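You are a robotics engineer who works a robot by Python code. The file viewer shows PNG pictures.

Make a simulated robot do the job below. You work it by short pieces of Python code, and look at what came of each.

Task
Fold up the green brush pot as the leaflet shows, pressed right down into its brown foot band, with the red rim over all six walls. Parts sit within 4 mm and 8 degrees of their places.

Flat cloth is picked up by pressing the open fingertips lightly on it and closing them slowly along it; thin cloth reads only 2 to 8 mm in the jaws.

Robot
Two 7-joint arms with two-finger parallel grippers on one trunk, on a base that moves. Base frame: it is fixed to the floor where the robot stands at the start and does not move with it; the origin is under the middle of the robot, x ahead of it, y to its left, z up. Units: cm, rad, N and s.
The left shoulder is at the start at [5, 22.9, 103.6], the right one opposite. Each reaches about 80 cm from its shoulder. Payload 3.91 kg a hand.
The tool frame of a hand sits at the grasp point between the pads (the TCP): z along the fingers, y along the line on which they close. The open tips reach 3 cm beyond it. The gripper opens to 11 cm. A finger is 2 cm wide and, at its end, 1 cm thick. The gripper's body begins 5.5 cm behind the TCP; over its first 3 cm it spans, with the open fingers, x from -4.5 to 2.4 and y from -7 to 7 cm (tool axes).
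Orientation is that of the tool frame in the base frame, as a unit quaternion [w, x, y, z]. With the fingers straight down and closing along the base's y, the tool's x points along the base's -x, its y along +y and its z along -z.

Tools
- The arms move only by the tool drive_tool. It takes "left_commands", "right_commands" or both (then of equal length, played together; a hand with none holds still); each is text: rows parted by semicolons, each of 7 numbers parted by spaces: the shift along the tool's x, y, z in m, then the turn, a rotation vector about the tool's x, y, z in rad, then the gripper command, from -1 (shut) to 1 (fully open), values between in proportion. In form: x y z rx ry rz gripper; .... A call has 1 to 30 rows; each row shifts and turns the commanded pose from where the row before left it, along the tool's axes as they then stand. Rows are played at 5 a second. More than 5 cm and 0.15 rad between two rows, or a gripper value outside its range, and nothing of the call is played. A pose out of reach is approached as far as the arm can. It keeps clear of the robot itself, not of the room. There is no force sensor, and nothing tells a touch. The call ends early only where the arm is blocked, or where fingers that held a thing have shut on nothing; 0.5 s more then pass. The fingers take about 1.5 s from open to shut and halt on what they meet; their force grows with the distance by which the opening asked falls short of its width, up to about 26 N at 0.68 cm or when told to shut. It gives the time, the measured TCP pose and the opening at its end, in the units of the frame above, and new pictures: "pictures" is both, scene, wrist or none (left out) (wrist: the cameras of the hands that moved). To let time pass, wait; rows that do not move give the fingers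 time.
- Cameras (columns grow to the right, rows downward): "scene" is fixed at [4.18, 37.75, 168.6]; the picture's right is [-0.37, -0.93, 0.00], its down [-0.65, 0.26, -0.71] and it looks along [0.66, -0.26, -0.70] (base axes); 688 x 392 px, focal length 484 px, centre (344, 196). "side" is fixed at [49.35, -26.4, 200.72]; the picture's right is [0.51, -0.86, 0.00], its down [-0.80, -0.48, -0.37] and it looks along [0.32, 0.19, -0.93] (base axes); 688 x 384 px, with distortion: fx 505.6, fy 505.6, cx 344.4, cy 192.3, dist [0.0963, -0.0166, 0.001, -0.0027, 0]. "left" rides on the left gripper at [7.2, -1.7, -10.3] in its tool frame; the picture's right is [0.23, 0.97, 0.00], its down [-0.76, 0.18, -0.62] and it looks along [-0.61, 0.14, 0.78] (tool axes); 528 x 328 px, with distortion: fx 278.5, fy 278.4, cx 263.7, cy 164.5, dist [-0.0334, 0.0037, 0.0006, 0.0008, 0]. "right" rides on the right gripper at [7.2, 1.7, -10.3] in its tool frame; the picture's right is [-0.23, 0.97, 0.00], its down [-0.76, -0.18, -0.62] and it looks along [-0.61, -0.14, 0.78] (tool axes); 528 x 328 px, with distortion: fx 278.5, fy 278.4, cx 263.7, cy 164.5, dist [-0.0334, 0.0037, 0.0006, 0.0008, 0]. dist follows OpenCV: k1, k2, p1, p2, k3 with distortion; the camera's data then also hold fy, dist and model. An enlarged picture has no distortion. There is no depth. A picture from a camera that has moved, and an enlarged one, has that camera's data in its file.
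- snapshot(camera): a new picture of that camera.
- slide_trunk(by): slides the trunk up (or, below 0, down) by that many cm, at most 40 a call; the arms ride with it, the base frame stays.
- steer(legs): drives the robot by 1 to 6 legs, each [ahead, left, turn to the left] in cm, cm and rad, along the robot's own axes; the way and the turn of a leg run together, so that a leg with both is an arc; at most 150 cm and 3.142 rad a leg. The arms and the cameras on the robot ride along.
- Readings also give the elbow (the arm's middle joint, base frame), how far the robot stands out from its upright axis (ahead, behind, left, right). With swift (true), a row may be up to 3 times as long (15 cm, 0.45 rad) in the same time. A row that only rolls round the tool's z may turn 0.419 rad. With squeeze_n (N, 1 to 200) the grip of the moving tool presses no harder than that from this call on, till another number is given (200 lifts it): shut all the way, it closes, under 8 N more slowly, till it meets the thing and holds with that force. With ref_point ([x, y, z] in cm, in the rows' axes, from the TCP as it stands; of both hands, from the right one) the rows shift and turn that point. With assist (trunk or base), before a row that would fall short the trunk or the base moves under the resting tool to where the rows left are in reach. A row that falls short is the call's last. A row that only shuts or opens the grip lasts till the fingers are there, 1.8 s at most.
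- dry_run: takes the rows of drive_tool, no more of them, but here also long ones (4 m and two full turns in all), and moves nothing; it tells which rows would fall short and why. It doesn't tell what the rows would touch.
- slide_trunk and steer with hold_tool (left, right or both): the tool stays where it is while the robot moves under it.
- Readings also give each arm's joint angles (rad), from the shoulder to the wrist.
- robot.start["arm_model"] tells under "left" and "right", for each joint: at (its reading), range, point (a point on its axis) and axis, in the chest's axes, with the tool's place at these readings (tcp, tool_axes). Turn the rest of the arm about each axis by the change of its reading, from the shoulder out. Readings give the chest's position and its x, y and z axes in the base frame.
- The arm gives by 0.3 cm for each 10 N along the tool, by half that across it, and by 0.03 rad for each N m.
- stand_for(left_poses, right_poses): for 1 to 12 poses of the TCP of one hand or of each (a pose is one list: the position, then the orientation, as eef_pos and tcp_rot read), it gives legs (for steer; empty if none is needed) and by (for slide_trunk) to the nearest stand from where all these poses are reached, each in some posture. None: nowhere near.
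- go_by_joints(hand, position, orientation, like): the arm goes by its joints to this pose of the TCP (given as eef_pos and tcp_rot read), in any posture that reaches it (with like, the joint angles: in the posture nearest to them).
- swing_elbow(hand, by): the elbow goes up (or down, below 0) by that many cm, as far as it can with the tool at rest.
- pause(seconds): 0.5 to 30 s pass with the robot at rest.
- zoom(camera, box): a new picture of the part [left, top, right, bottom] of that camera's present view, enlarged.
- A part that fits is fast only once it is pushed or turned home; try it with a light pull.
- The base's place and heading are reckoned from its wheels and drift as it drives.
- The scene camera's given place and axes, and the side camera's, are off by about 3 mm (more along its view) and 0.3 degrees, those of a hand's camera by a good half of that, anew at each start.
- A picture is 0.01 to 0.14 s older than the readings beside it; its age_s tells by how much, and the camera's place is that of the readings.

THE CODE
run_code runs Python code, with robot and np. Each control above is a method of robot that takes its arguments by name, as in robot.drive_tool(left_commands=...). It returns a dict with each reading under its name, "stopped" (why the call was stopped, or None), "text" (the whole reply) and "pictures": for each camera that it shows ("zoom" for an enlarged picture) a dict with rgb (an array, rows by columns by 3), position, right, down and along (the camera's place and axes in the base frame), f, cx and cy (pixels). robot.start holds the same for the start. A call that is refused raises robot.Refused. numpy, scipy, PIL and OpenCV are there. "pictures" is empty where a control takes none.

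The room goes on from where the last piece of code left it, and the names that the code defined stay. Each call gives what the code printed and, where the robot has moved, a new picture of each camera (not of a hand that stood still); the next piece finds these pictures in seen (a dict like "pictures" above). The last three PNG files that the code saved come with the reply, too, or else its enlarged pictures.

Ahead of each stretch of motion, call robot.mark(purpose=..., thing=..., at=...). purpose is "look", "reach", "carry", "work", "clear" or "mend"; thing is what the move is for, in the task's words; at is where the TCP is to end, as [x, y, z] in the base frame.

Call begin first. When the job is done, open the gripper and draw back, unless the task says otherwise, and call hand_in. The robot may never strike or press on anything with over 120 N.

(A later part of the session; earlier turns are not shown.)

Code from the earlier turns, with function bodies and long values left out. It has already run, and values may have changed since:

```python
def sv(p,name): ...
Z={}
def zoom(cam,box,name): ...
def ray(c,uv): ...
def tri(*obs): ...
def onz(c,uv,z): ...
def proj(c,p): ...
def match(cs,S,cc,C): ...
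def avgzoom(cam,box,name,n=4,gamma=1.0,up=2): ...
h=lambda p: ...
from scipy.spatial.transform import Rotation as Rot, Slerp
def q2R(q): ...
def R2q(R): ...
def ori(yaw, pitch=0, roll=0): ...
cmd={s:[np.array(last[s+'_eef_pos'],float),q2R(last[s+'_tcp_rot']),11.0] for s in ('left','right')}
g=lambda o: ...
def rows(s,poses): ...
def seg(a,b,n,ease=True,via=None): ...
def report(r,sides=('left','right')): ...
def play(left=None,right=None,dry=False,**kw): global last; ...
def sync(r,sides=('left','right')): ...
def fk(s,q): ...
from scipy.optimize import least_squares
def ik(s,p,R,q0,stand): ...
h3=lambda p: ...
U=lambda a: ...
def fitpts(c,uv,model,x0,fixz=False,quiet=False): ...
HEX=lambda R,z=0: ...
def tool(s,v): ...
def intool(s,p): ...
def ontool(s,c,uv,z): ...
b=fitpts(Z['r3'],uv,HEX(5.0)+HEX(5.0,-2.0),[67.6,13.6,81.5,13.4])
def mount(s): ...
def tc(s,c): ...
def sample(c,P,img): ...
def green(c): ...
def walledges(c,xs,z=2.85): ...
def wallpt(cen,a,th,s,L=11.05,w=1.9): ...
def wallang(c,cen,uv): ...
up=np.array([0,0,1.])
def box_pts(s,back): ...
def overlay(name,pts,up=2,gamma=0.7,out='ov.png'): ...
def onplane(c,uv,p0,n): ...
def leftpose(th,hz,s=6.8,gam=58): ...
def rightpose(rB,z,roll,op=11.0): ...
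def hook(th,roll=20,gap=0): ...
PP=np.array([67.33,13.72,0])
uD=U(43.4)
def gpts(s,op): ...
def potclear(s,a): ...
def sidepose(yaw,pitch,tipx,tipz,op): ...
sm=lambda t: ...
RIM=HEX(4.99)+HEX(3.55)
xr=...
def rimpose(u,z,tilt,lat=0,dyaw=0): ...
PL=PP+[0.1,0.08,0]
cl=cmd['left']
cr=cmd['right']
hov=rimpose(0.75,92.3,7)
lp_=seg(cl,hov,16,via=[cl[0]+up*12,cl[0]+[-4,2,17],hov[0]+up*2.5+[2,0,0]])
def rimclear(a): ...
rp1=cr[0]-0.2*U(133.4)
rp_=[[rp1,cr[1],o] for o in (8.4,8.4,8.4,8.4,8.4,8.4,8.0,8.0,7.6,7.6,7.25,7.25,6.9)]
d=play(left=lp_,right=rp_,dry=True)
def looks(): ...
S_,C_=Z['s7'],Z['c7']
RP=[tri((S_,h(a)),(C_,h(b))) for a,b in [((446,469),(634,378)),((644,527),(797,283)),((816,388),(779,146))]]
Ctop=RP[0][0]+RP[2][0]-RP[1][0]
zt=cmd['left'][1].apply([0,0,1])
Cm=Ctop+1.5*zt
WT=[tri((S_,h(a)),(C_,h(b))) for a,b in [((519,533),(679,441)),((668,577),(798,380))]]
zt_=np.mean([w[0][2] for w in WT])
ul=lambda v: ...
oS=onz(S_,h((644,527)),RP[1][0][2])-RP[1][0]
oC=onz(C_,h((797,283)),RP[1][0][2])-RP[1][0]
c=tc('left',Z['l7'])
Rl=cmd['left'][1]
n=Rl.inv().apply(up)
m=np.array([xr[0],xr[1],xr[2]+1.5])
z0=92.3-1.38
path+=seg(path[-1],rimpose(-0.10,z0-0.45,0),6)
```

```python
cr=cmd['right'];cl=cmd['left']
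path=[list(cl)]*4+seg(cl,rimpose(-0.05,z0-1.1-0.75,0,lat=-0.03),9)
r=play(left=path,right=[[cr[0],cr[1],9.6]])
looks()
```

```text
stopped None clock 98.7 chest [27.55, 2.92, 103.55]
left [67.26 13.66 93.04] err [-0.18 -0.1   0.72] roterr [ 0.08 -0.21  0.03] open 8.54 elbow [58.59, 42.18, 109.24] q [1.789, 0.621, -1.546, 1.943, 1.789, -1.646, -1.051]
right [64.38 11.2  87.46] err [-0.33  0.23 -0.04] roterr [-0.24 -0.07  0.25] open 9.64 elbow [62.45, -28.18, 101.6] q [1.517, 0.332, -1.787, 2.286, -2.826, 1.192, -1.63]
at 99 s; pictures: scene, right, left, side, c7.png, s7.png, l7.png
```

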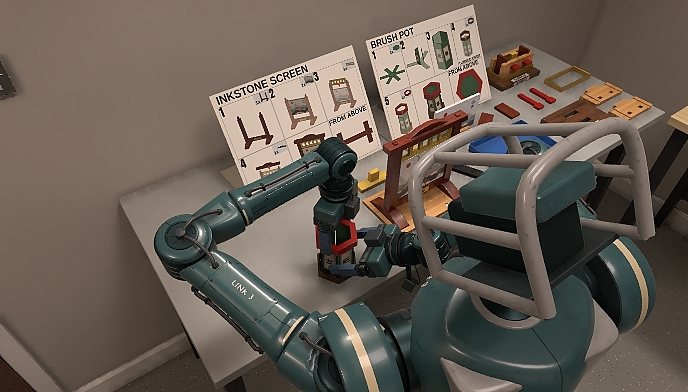

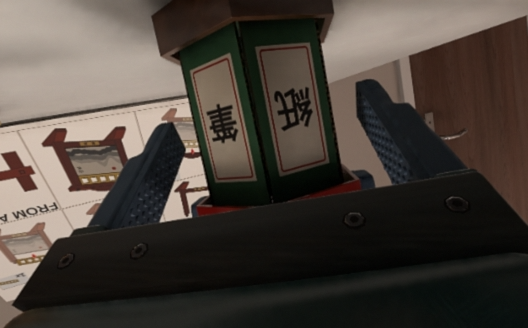

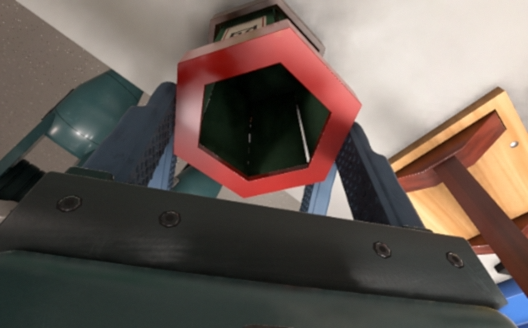

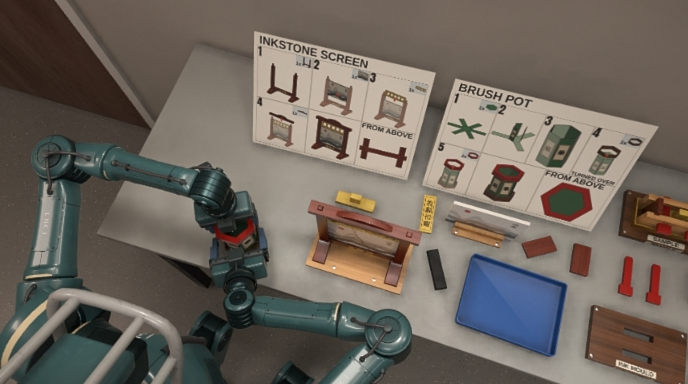

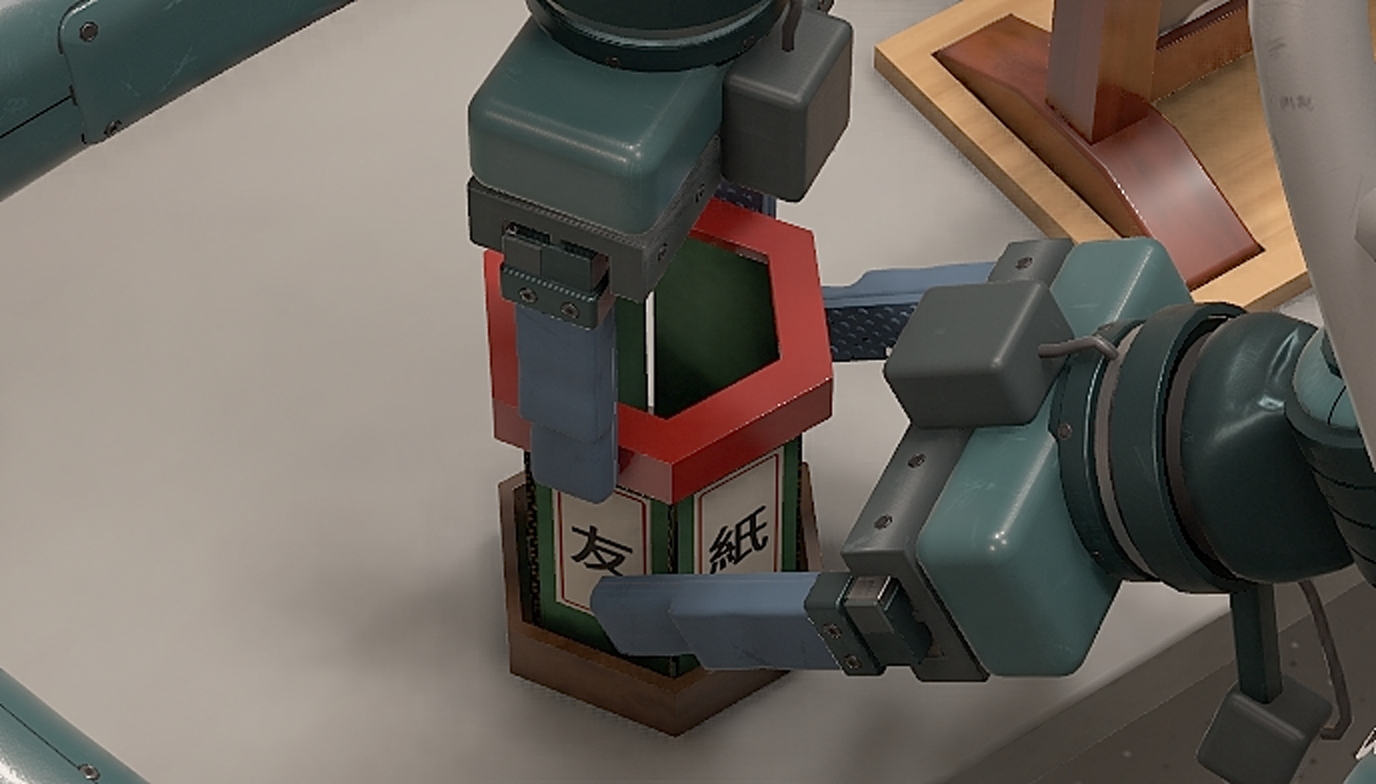

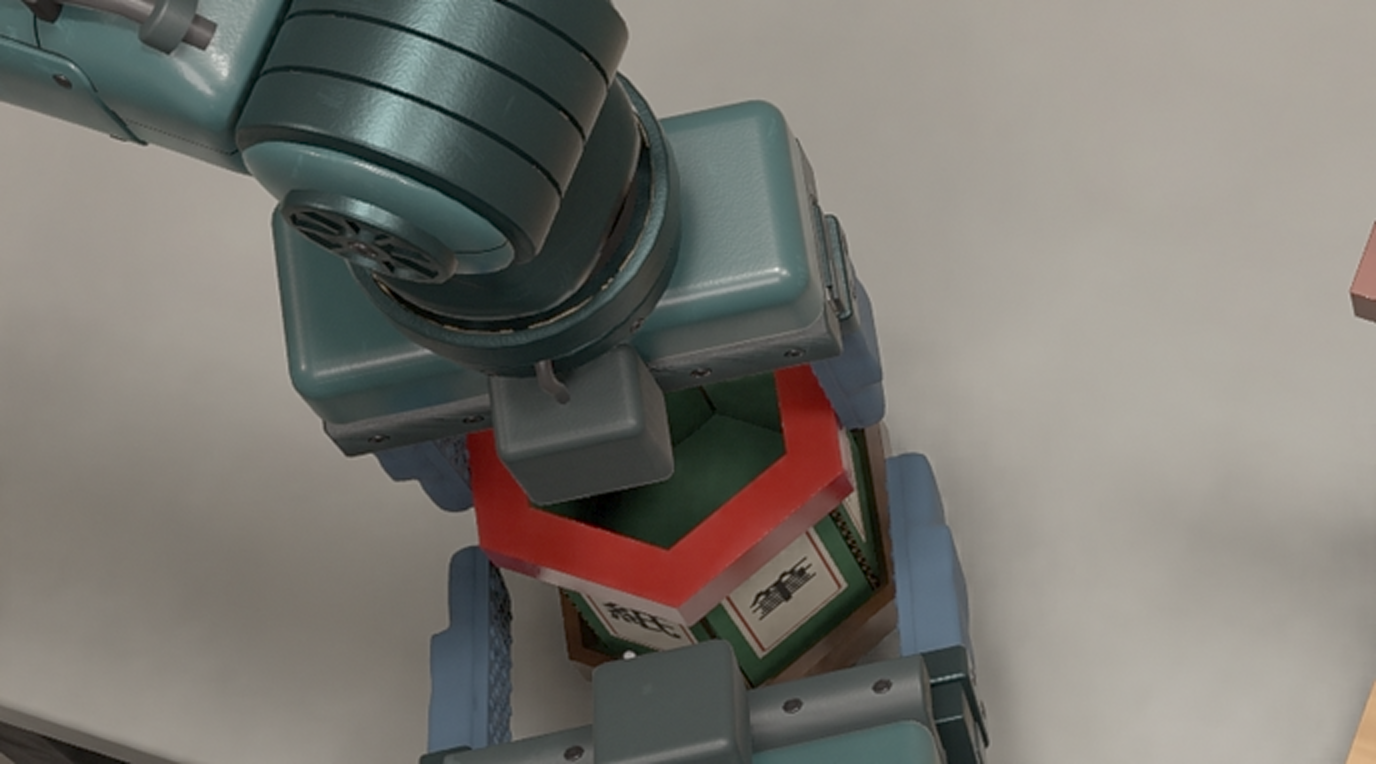

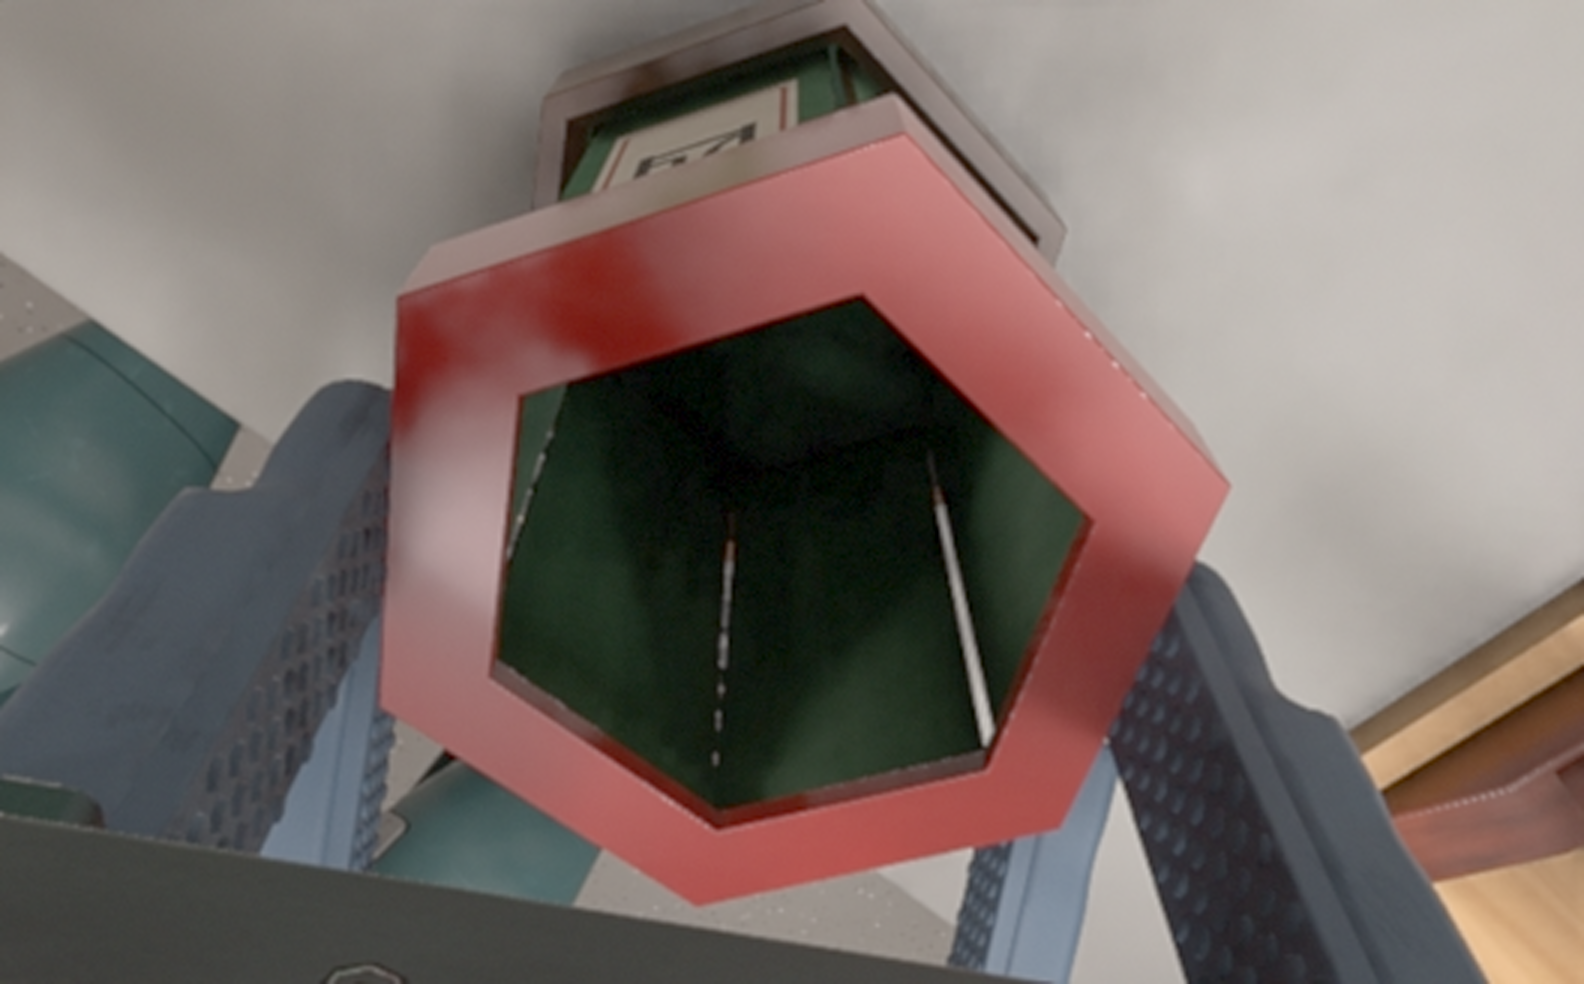

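```python
avgzoom('right',[120,0,410,225],'rA',n=2,gamma=0.7,up=3)
cl=cmd['left'];seat=cl[0].copy();seat[2]=93.07
r=play(left=seg(cl,[seat+up*0.42,cl[1],0.0],5))
avgzoom('right',[120,0,410,225],'rB',n=2,gamma=0.7,up=3);avgzoom('scene',[290,195,390,290],'c7',n=2,gamma=0.7);
```

```text
stopped None clock 100.2 chest [27.51, 2.99, 103.67]
left [67.32 13.79 93.39] err [-0.12  0.03 -0.1 ] roterr [ 0.   -0.    0.03] open 8.54 elbow [58.27, 42.59, 109.44] q [1.794, 0.625, -1.539, 1.941, 1.798, -1.655, -1.054]
at 100 s; pictures: scene, left, side, rA.png, rB.png, c7.png
```

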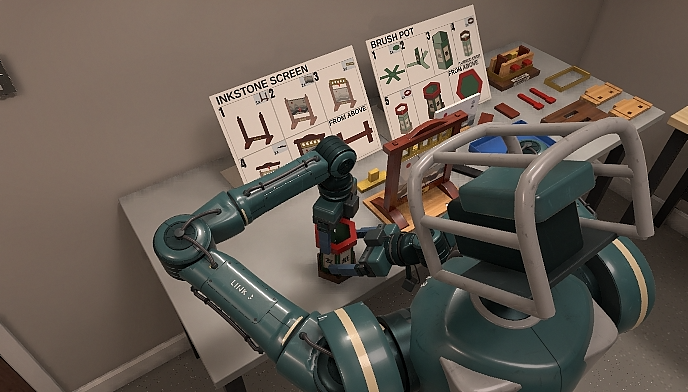

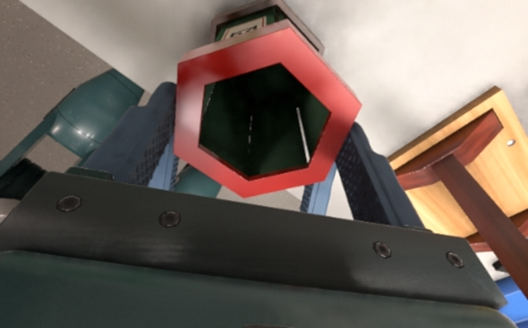

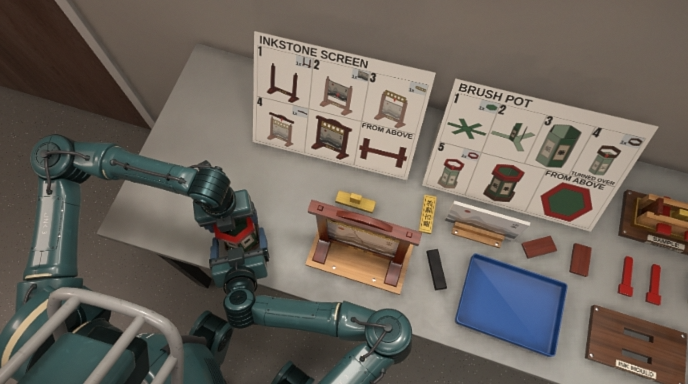

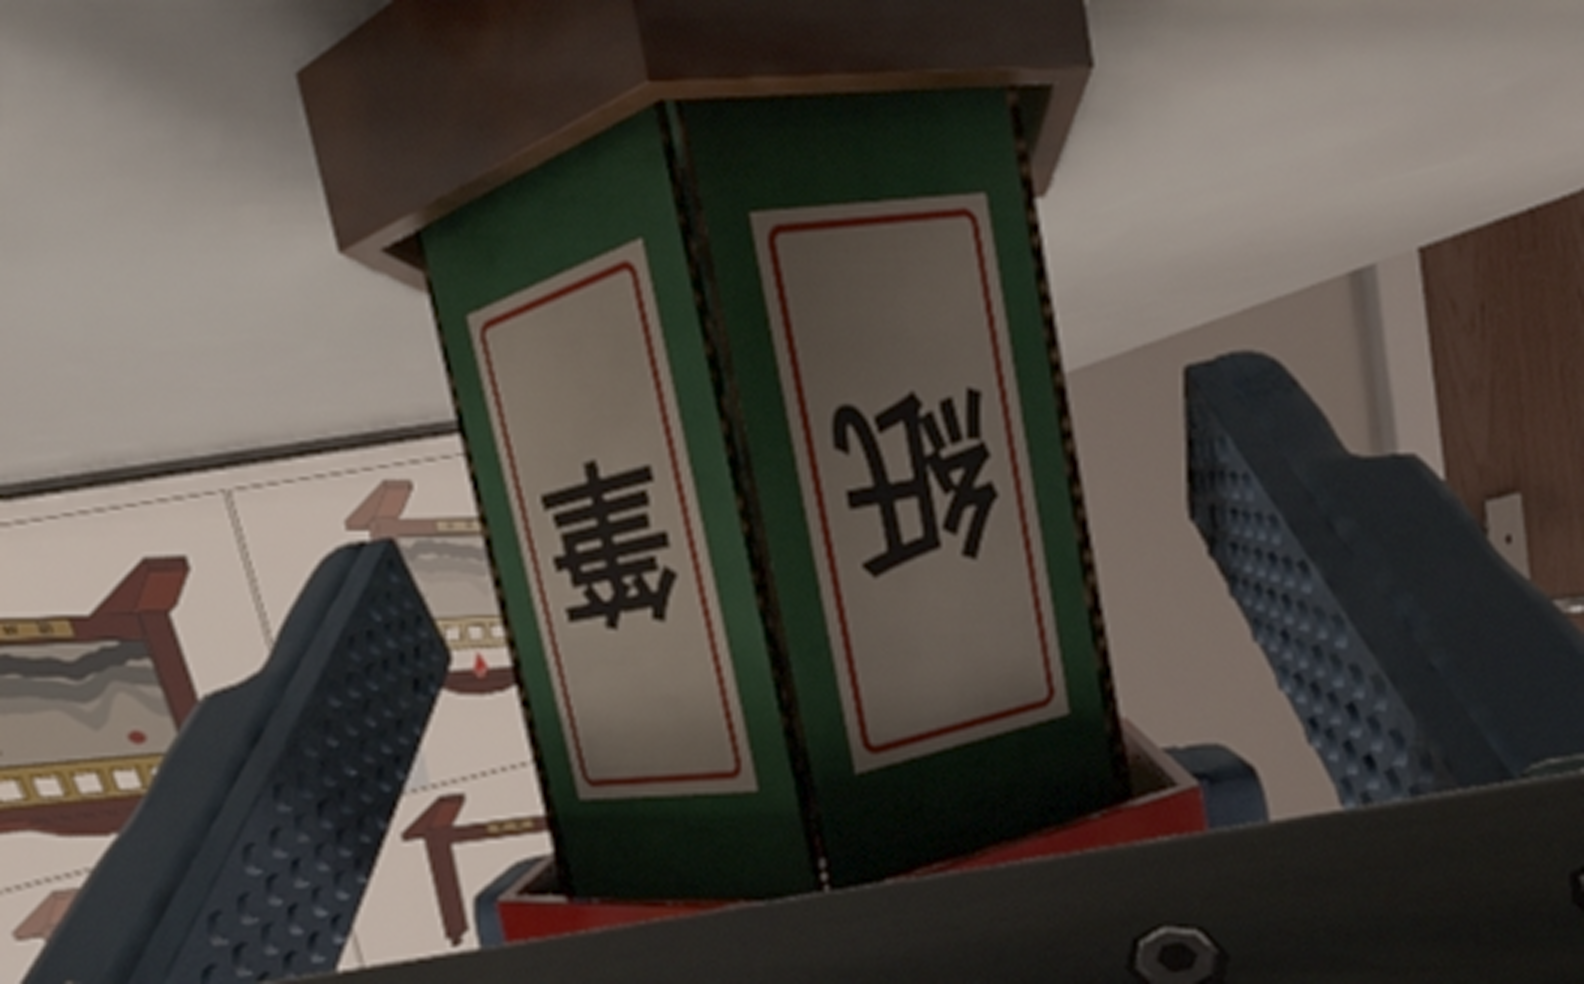

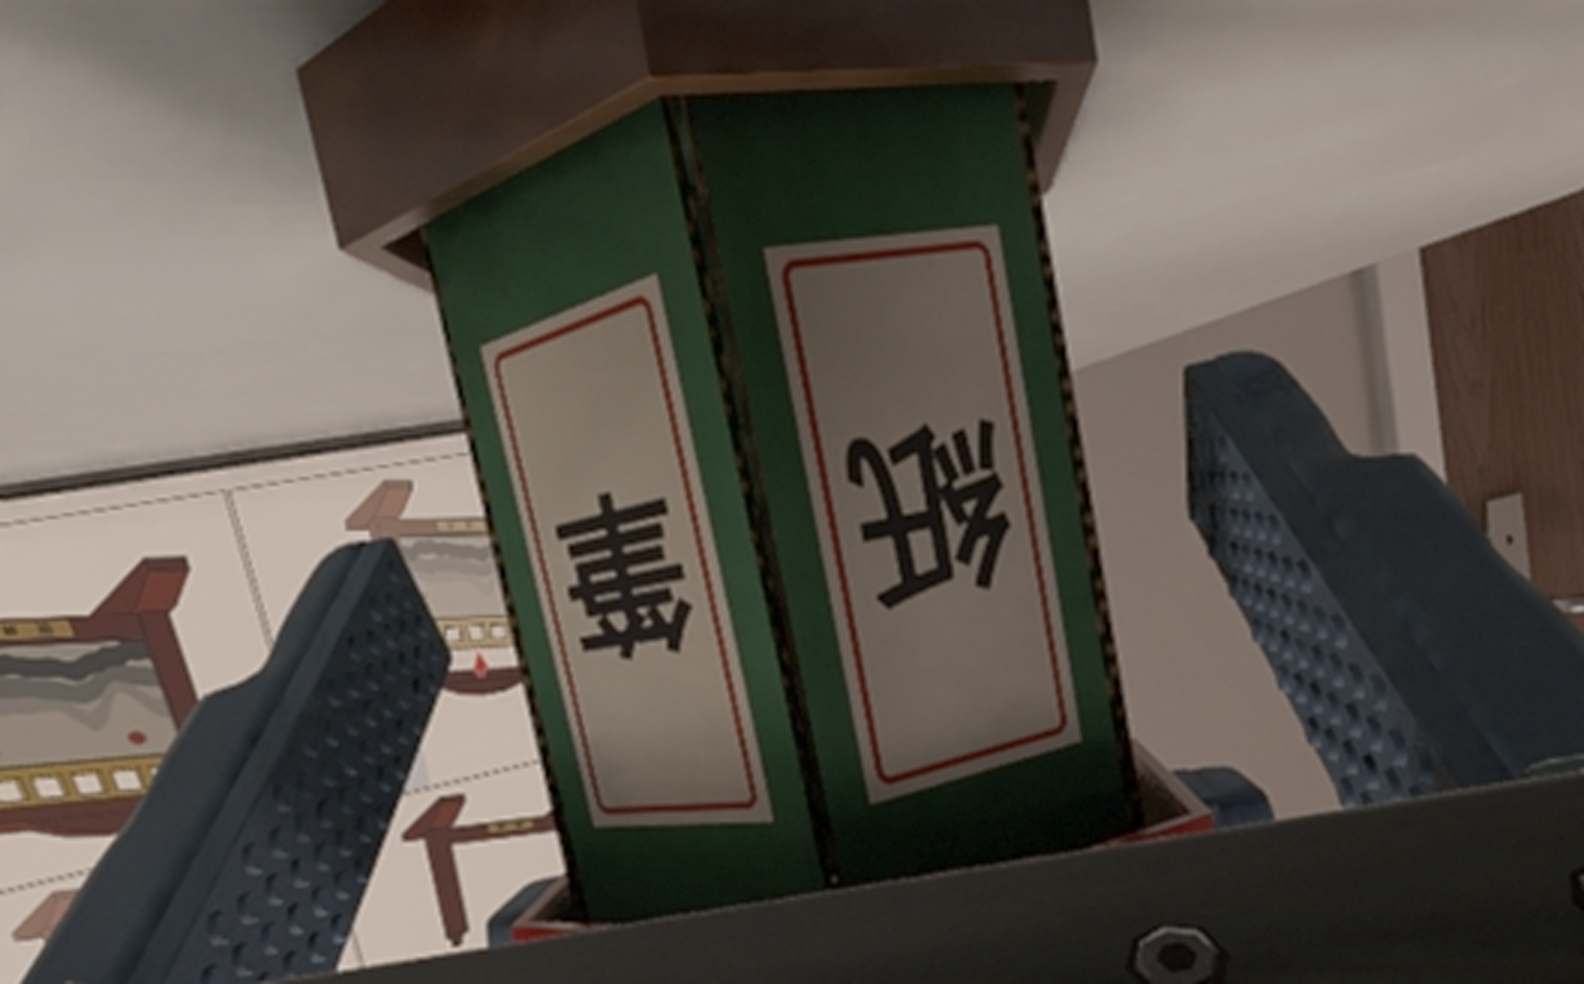

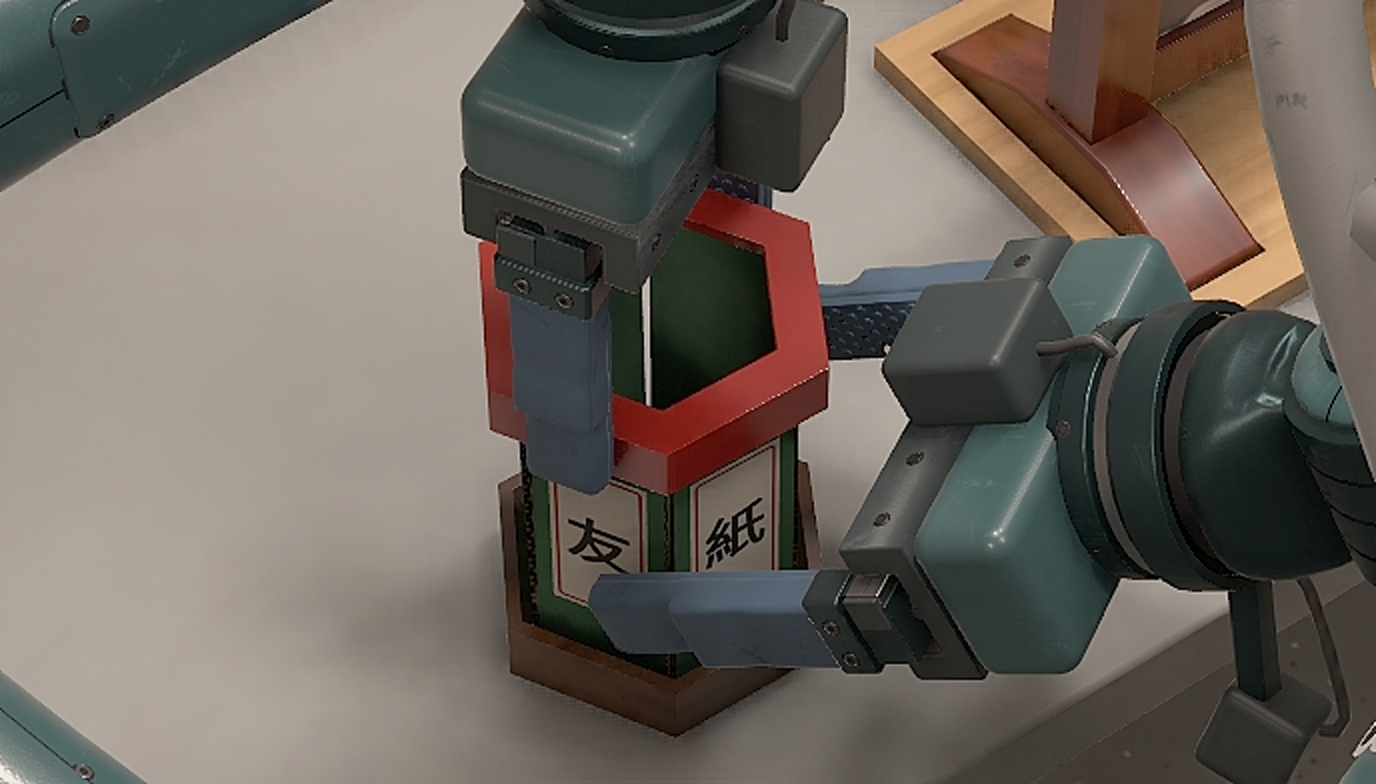

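```python
xb=fitpts(Z['rA'],[h3(p) for p in [(339,251),(648,82),(1093,67),(297,75)]],HEX(5.0)+HEX(5.0,-2),[67.3,13.75,81.95,13.4])
for nm,pts in (('rA',[(751,212),(987,192),(856,774),(1070,713)]),('rB',[(764,248),(998,225),(869,804),(1082,741)])):
    P=np.array([onplane(Z[nm],h3(p),xb[:3]+3.62*U(193.4),U(193.4))-xb[:3] for p in pts]);print(nm,'label z over table',P[:,2]+2,'lat',P@U(283.4))
print('rim bottom',onplane(Z['rA'],h3((1199,784)),xb[:3]+4.33*U(193.4),U(193.4))[2]-xb[2]+2)
avgzoom('side',[480,158,530,210],'lf',n=6,gamma=0.6,up=2)
overlay('r3',[b[:3]+Rot.from_euler('z',b[3],degrees=True).apply(p) for p in HEX(4.215,-2)+HEX(4.215,-0.6)+HEX(4.56,0)],up=3,gamma=0.5,out='o1.png')
avgzoom('side',[580,135,630,185],'lf4',n=6,gamma=0.6,up=2);
```

```text
fit [67.4  13.84 81.81 13.37] rms 0.36 [4, 3, 2, 10]
rA label z over table [2.99 2.98 8.84 8.83] lat [ 1.41 -1.43  1.44 -1.39]
rB label z over table [3.35 3.33 9.22 9.21] lat [ 1.3  -1.55  1.31 -1.55]
rim bottom 9.891206997372564
at 100 s; pictures: lf.png, o1.png, lf4.png
```

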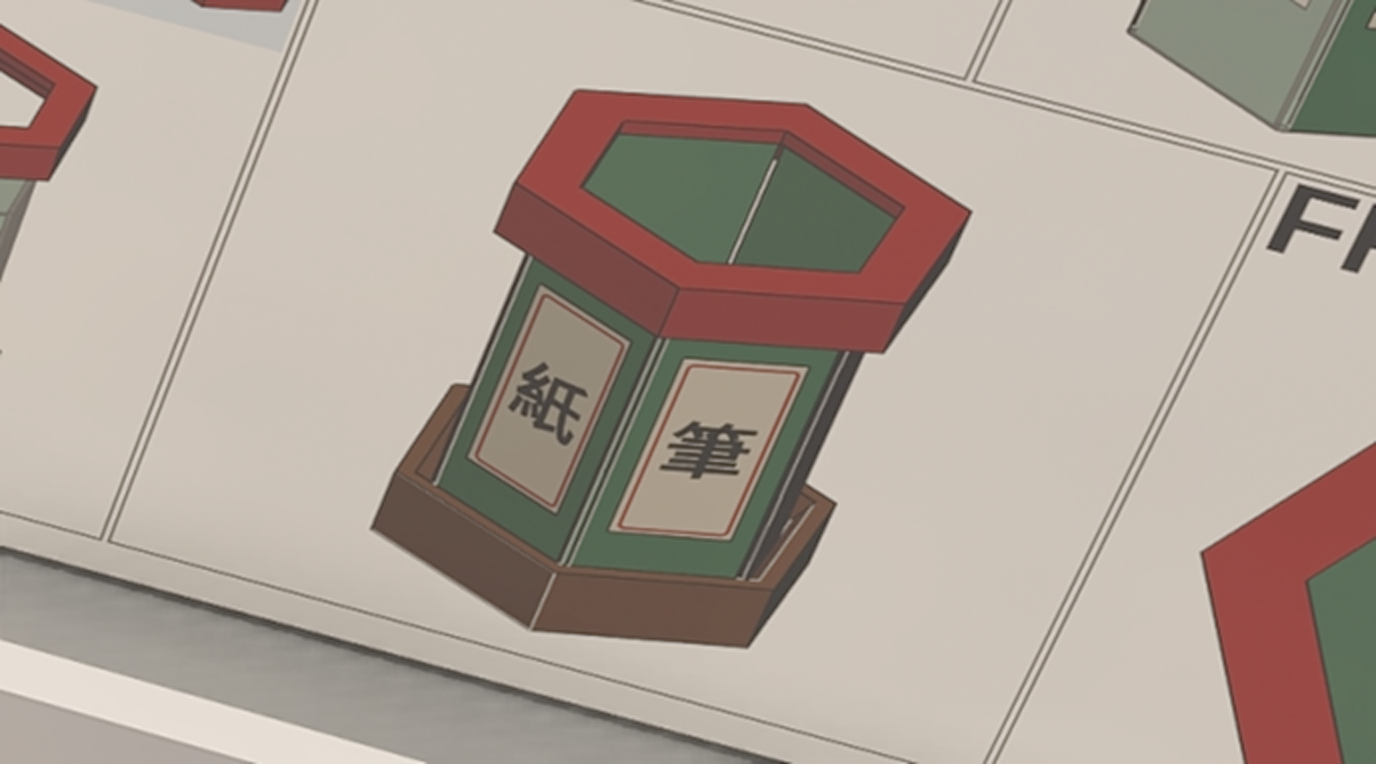

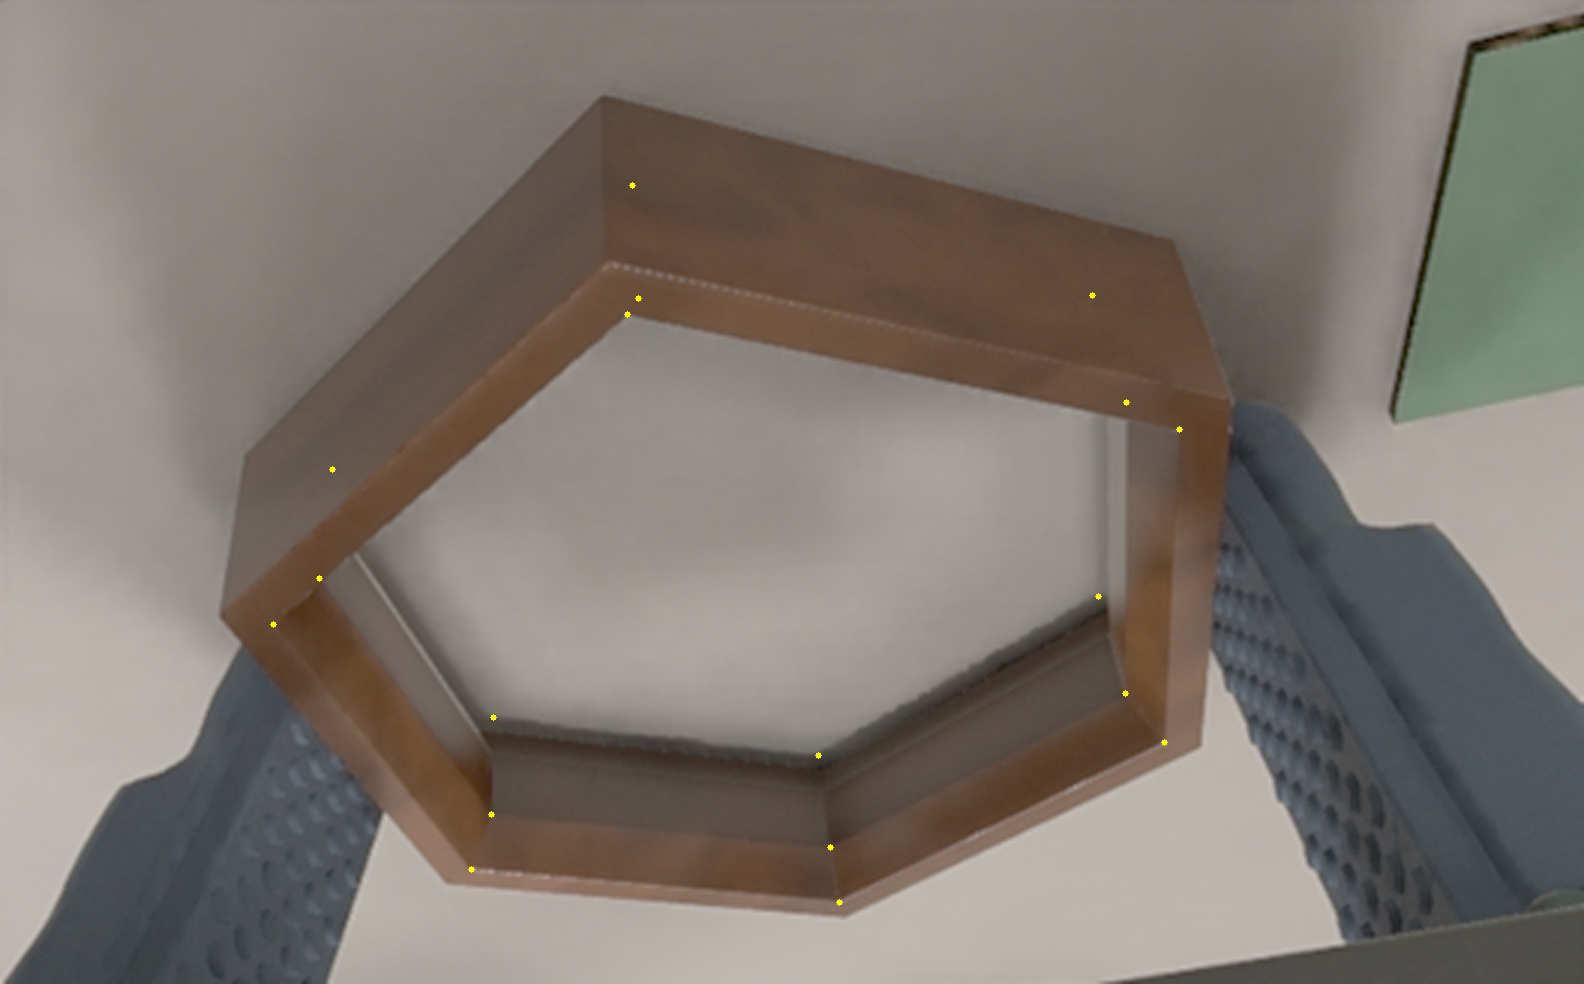

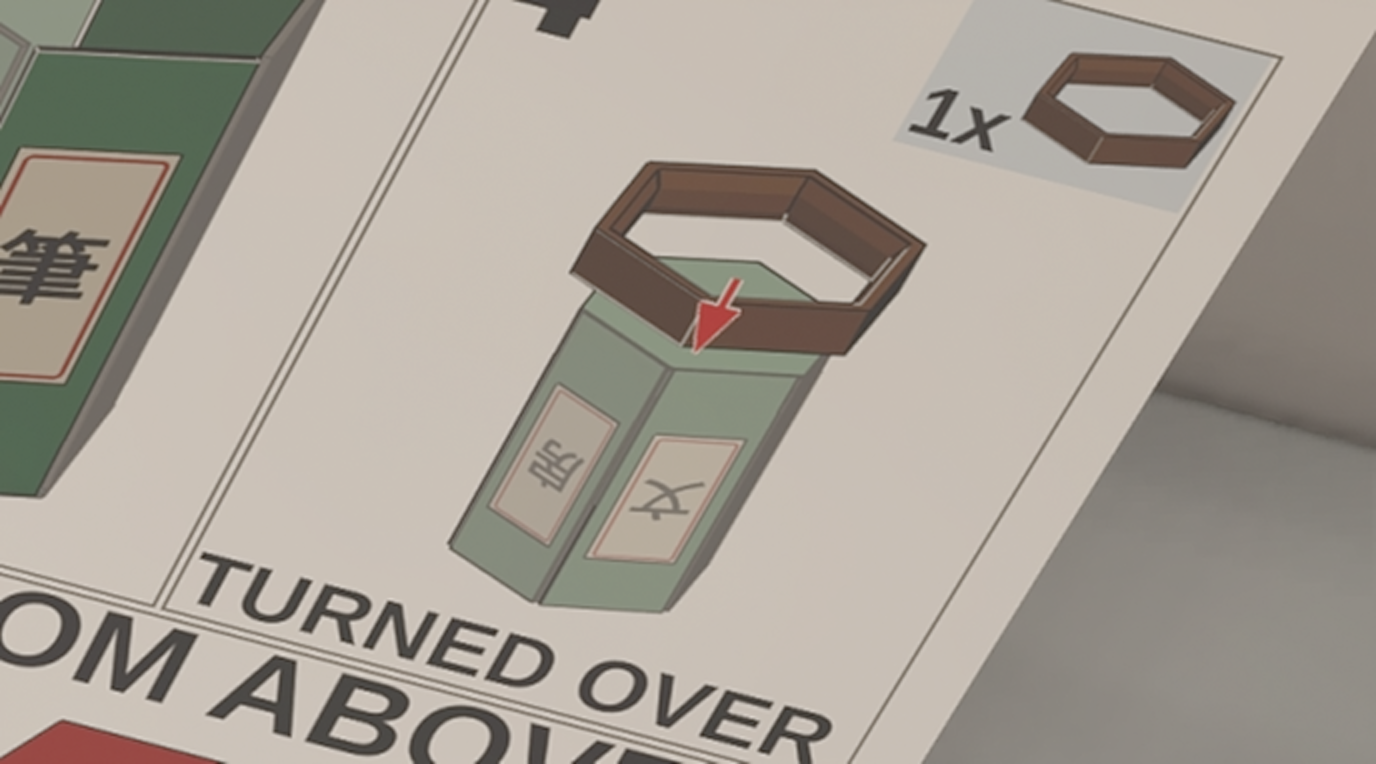

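```python
# corners: near=223.4, left=163.4, right=283.4, 343.4, 43.4, 103.4
def model(zb,zr):
    M=[(4.99*U(a)+up*(zr+1.5),p) for a,p in [(223.4,(679,288)),(163.4,(515,183)),(283.4,(904,303)),(343.4,(971,211)),(43.4,(807,104)),(103.4,(575,90))]]
    M+=[(4.99*U(a)+up*zr,p) for a,p in [(223.4,(658,337)),(163.4,(494,231)),(283.4,(883,352))]]
    M+=[(5*U(a)+up*(zb+2),p) for a,p in [(223.4,(556,573)),(163.4,(395,472)),(283.4,(772,590)),(343.4,(836,503)),(103.4,(453,384))]]
    M+=[(5*U(a)+up*zb,p) for a,p in [(223.4,(531,629)),(163.4,(371,527)),(283.4,(747,647))]]
    for a,pts in [(193.4,[(468,459),(557,513),(539,285),(632,341)]),(253.4,[(609,531),(736,541),(682,359),(809,367)])]:
        for (l,z),p in zip([(-1.42,2.985),(1.42,2.985),(-1.42,8.835),(1.42,8.835)],pts): M.append((3.61*U(a)+l*U(a+90)+up*z,p))
    return np.array([m[0] for m in M]),np.array([m[1] for m in M],float)
X,uv=model(0,9.89);A0=np.linalg.lstsq(np.c_[X,np.ones(len(X))],uv,rcond=None)[0].T
def f(x):
    X,uv=model(x[11],x[12]);Xh=np.c_[X,np.ones(len(X))];return ((Xh@x[:8].reshape(2,4).T)/(1+X@x[8:11]*1e-3)[:,None]-uv).ravel()
s=least_squares(f,np.r_[A0.ravel(),0,0,0,0,9.89]);print('leaflet: band bottom, rim bottom',s.x[11:],'rms px',np.sqrt(np.mean(s.fun**2)),' mine: 0, 9.89')
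```

```text
leaflet: band bottom, rim bottom [-0.08 10.04] rms px 1.2335276835190678  mine: 0, 9.89
at 100 s; pictures: none, as the robot has not moved
```

```python
cl=cmd['left'];cr=cmd['right']
sx=seat-0.05*U(133.4)
lend=np.array([68.5,21,105.])
lp_=seg([sx,cl[1],10.6],[lend,cl[1],10.6],9,via=[sx+up*7])
rend=cr[0]-5.5*uD+up*5.5+[1.5,-1.5,0]
rp_=seg([cr[0],cr[1],11.0],[rend,ori(43.4,40),11.0],9,via=[cr[0]-4.5*uD+up*1.0])
print([potclear('right',a)[0] for a in rp_])
d=play(left=lp_,right=rp_,dry=True)
robot.mark(purpose='work',thing='green brush pot',at=seat.tolist())
r=play(left=seg(cl,[sx-up*0.95,cl[1],0.0],7))
avgzoom('right',[120,0,410,225],'rB',n=2,gamma=0.7,up=3);
```

```text
[0.7, 0.9, 1.3, 1.6, 2.0, 2.3, 2.5, 2.5, 2.6]
every row is in reach
stopped None clock 101.7 chest [27.48, 3.11, 103.71]
left [67.21 13.75 93.19] err [-0.26  0.02  1.07] roterr [ 0.08 -0.21  0.03] open 8.55 elbow [58.57, 42.3, 109.21] q [1.784, 0.623, -1.541, 1.943, 1.784, -1.649, -1.051]
at 102 s; pictures: scene, left, side, rB.png
```

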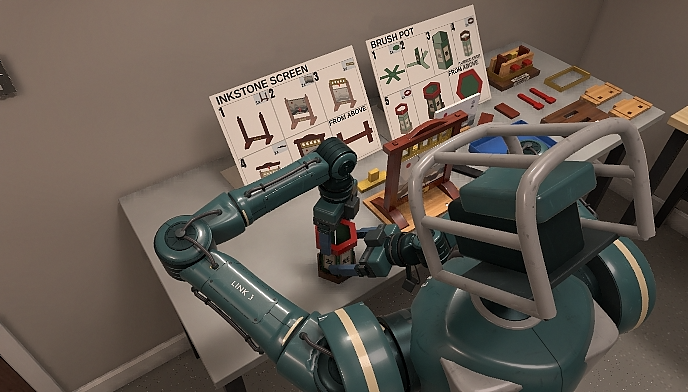

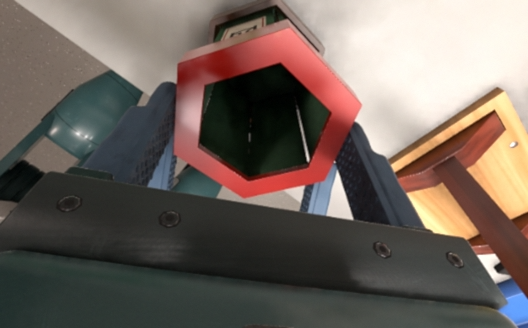

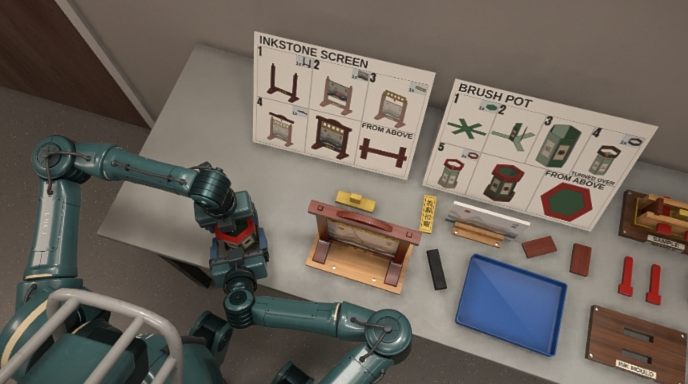

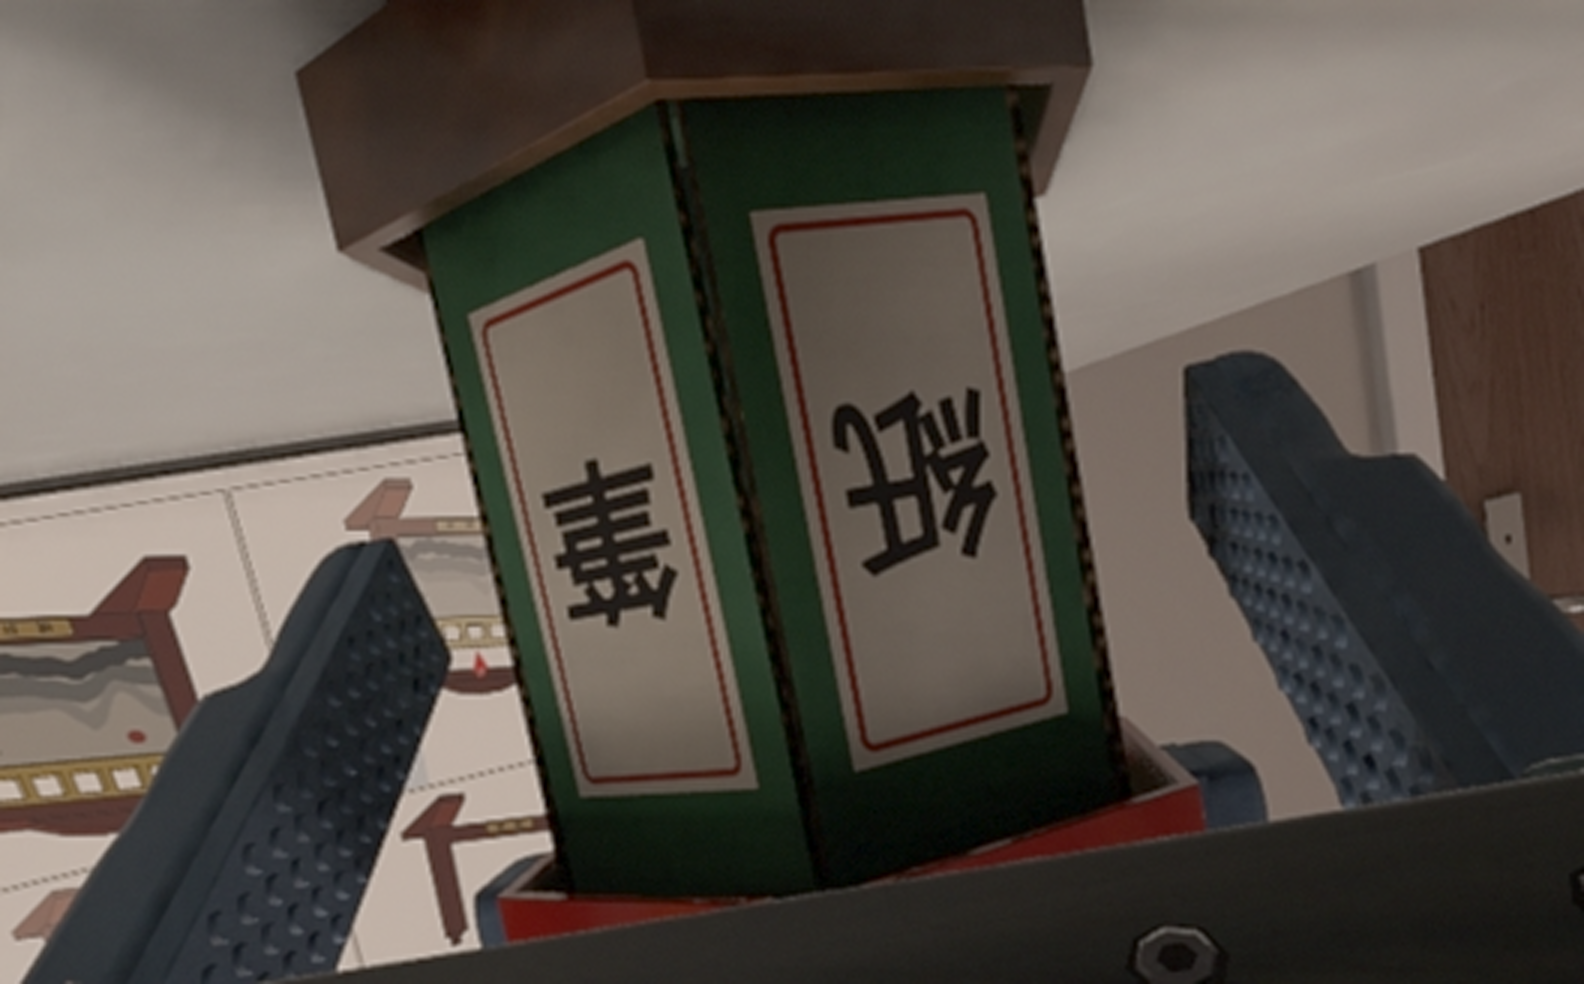

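```python
cl=cmd['left']
robot.mark(purpose='clear',thing='red rim',at=lend.tolist())
r=play(left=seg(cl,[sx-up*0.1,cl[1],0.0],3)+[[sx-up*0.1,cl[1],10.6]])
r=play(left=lp_,right=rp_)
avgzoom('scene',[295,205,380,290],'c7',n=3,gamma=0.7);avgzoom('side',[200,190,280,262],'s7',n=3,gamma=0.7);avgzoom('right',[120,0,410,225],'rB',n=2,gamma=0.7,up=3);
```

```text
stopped None clock 102.8 chest [27.47, 3.06, 103.57]
left [67.28 13.72 92.83] err [-0.19 -0.01 -0.14] roterr [0.11 0.04 0.03] open 10.63 elbow [58.64, 42.29, 109.9] q [1.803, 0.621, -1.567, 1.939, 1.799, -1.635, -1.056]
stopped None clock 105.1 chest [27.49, 3.06, 103.6]
left [ 68.42  21.11 105.07] err [-0.08  0.11  0.07] roterr [0.06 0.15 0.03] open 10.63 elbow [53.71, 45.56, 114.86] q [2.066, 0.754, -1.541, 1.778, 2.016, -1.85, -1.29]
right [62.04  5.86 92.92] err [-0.17  0.17 -0.08] roterr [-0.1  -0.27  0.4 ] open 11.01 elbow [60.45, -31.64, 109.77] q [1.791, 0.45, -1.599, 2.349, -2.051, 1.22, -1.868]
at 105 s; pictures: scene, right, left, side, c7.png, s7.png, rB.png
```

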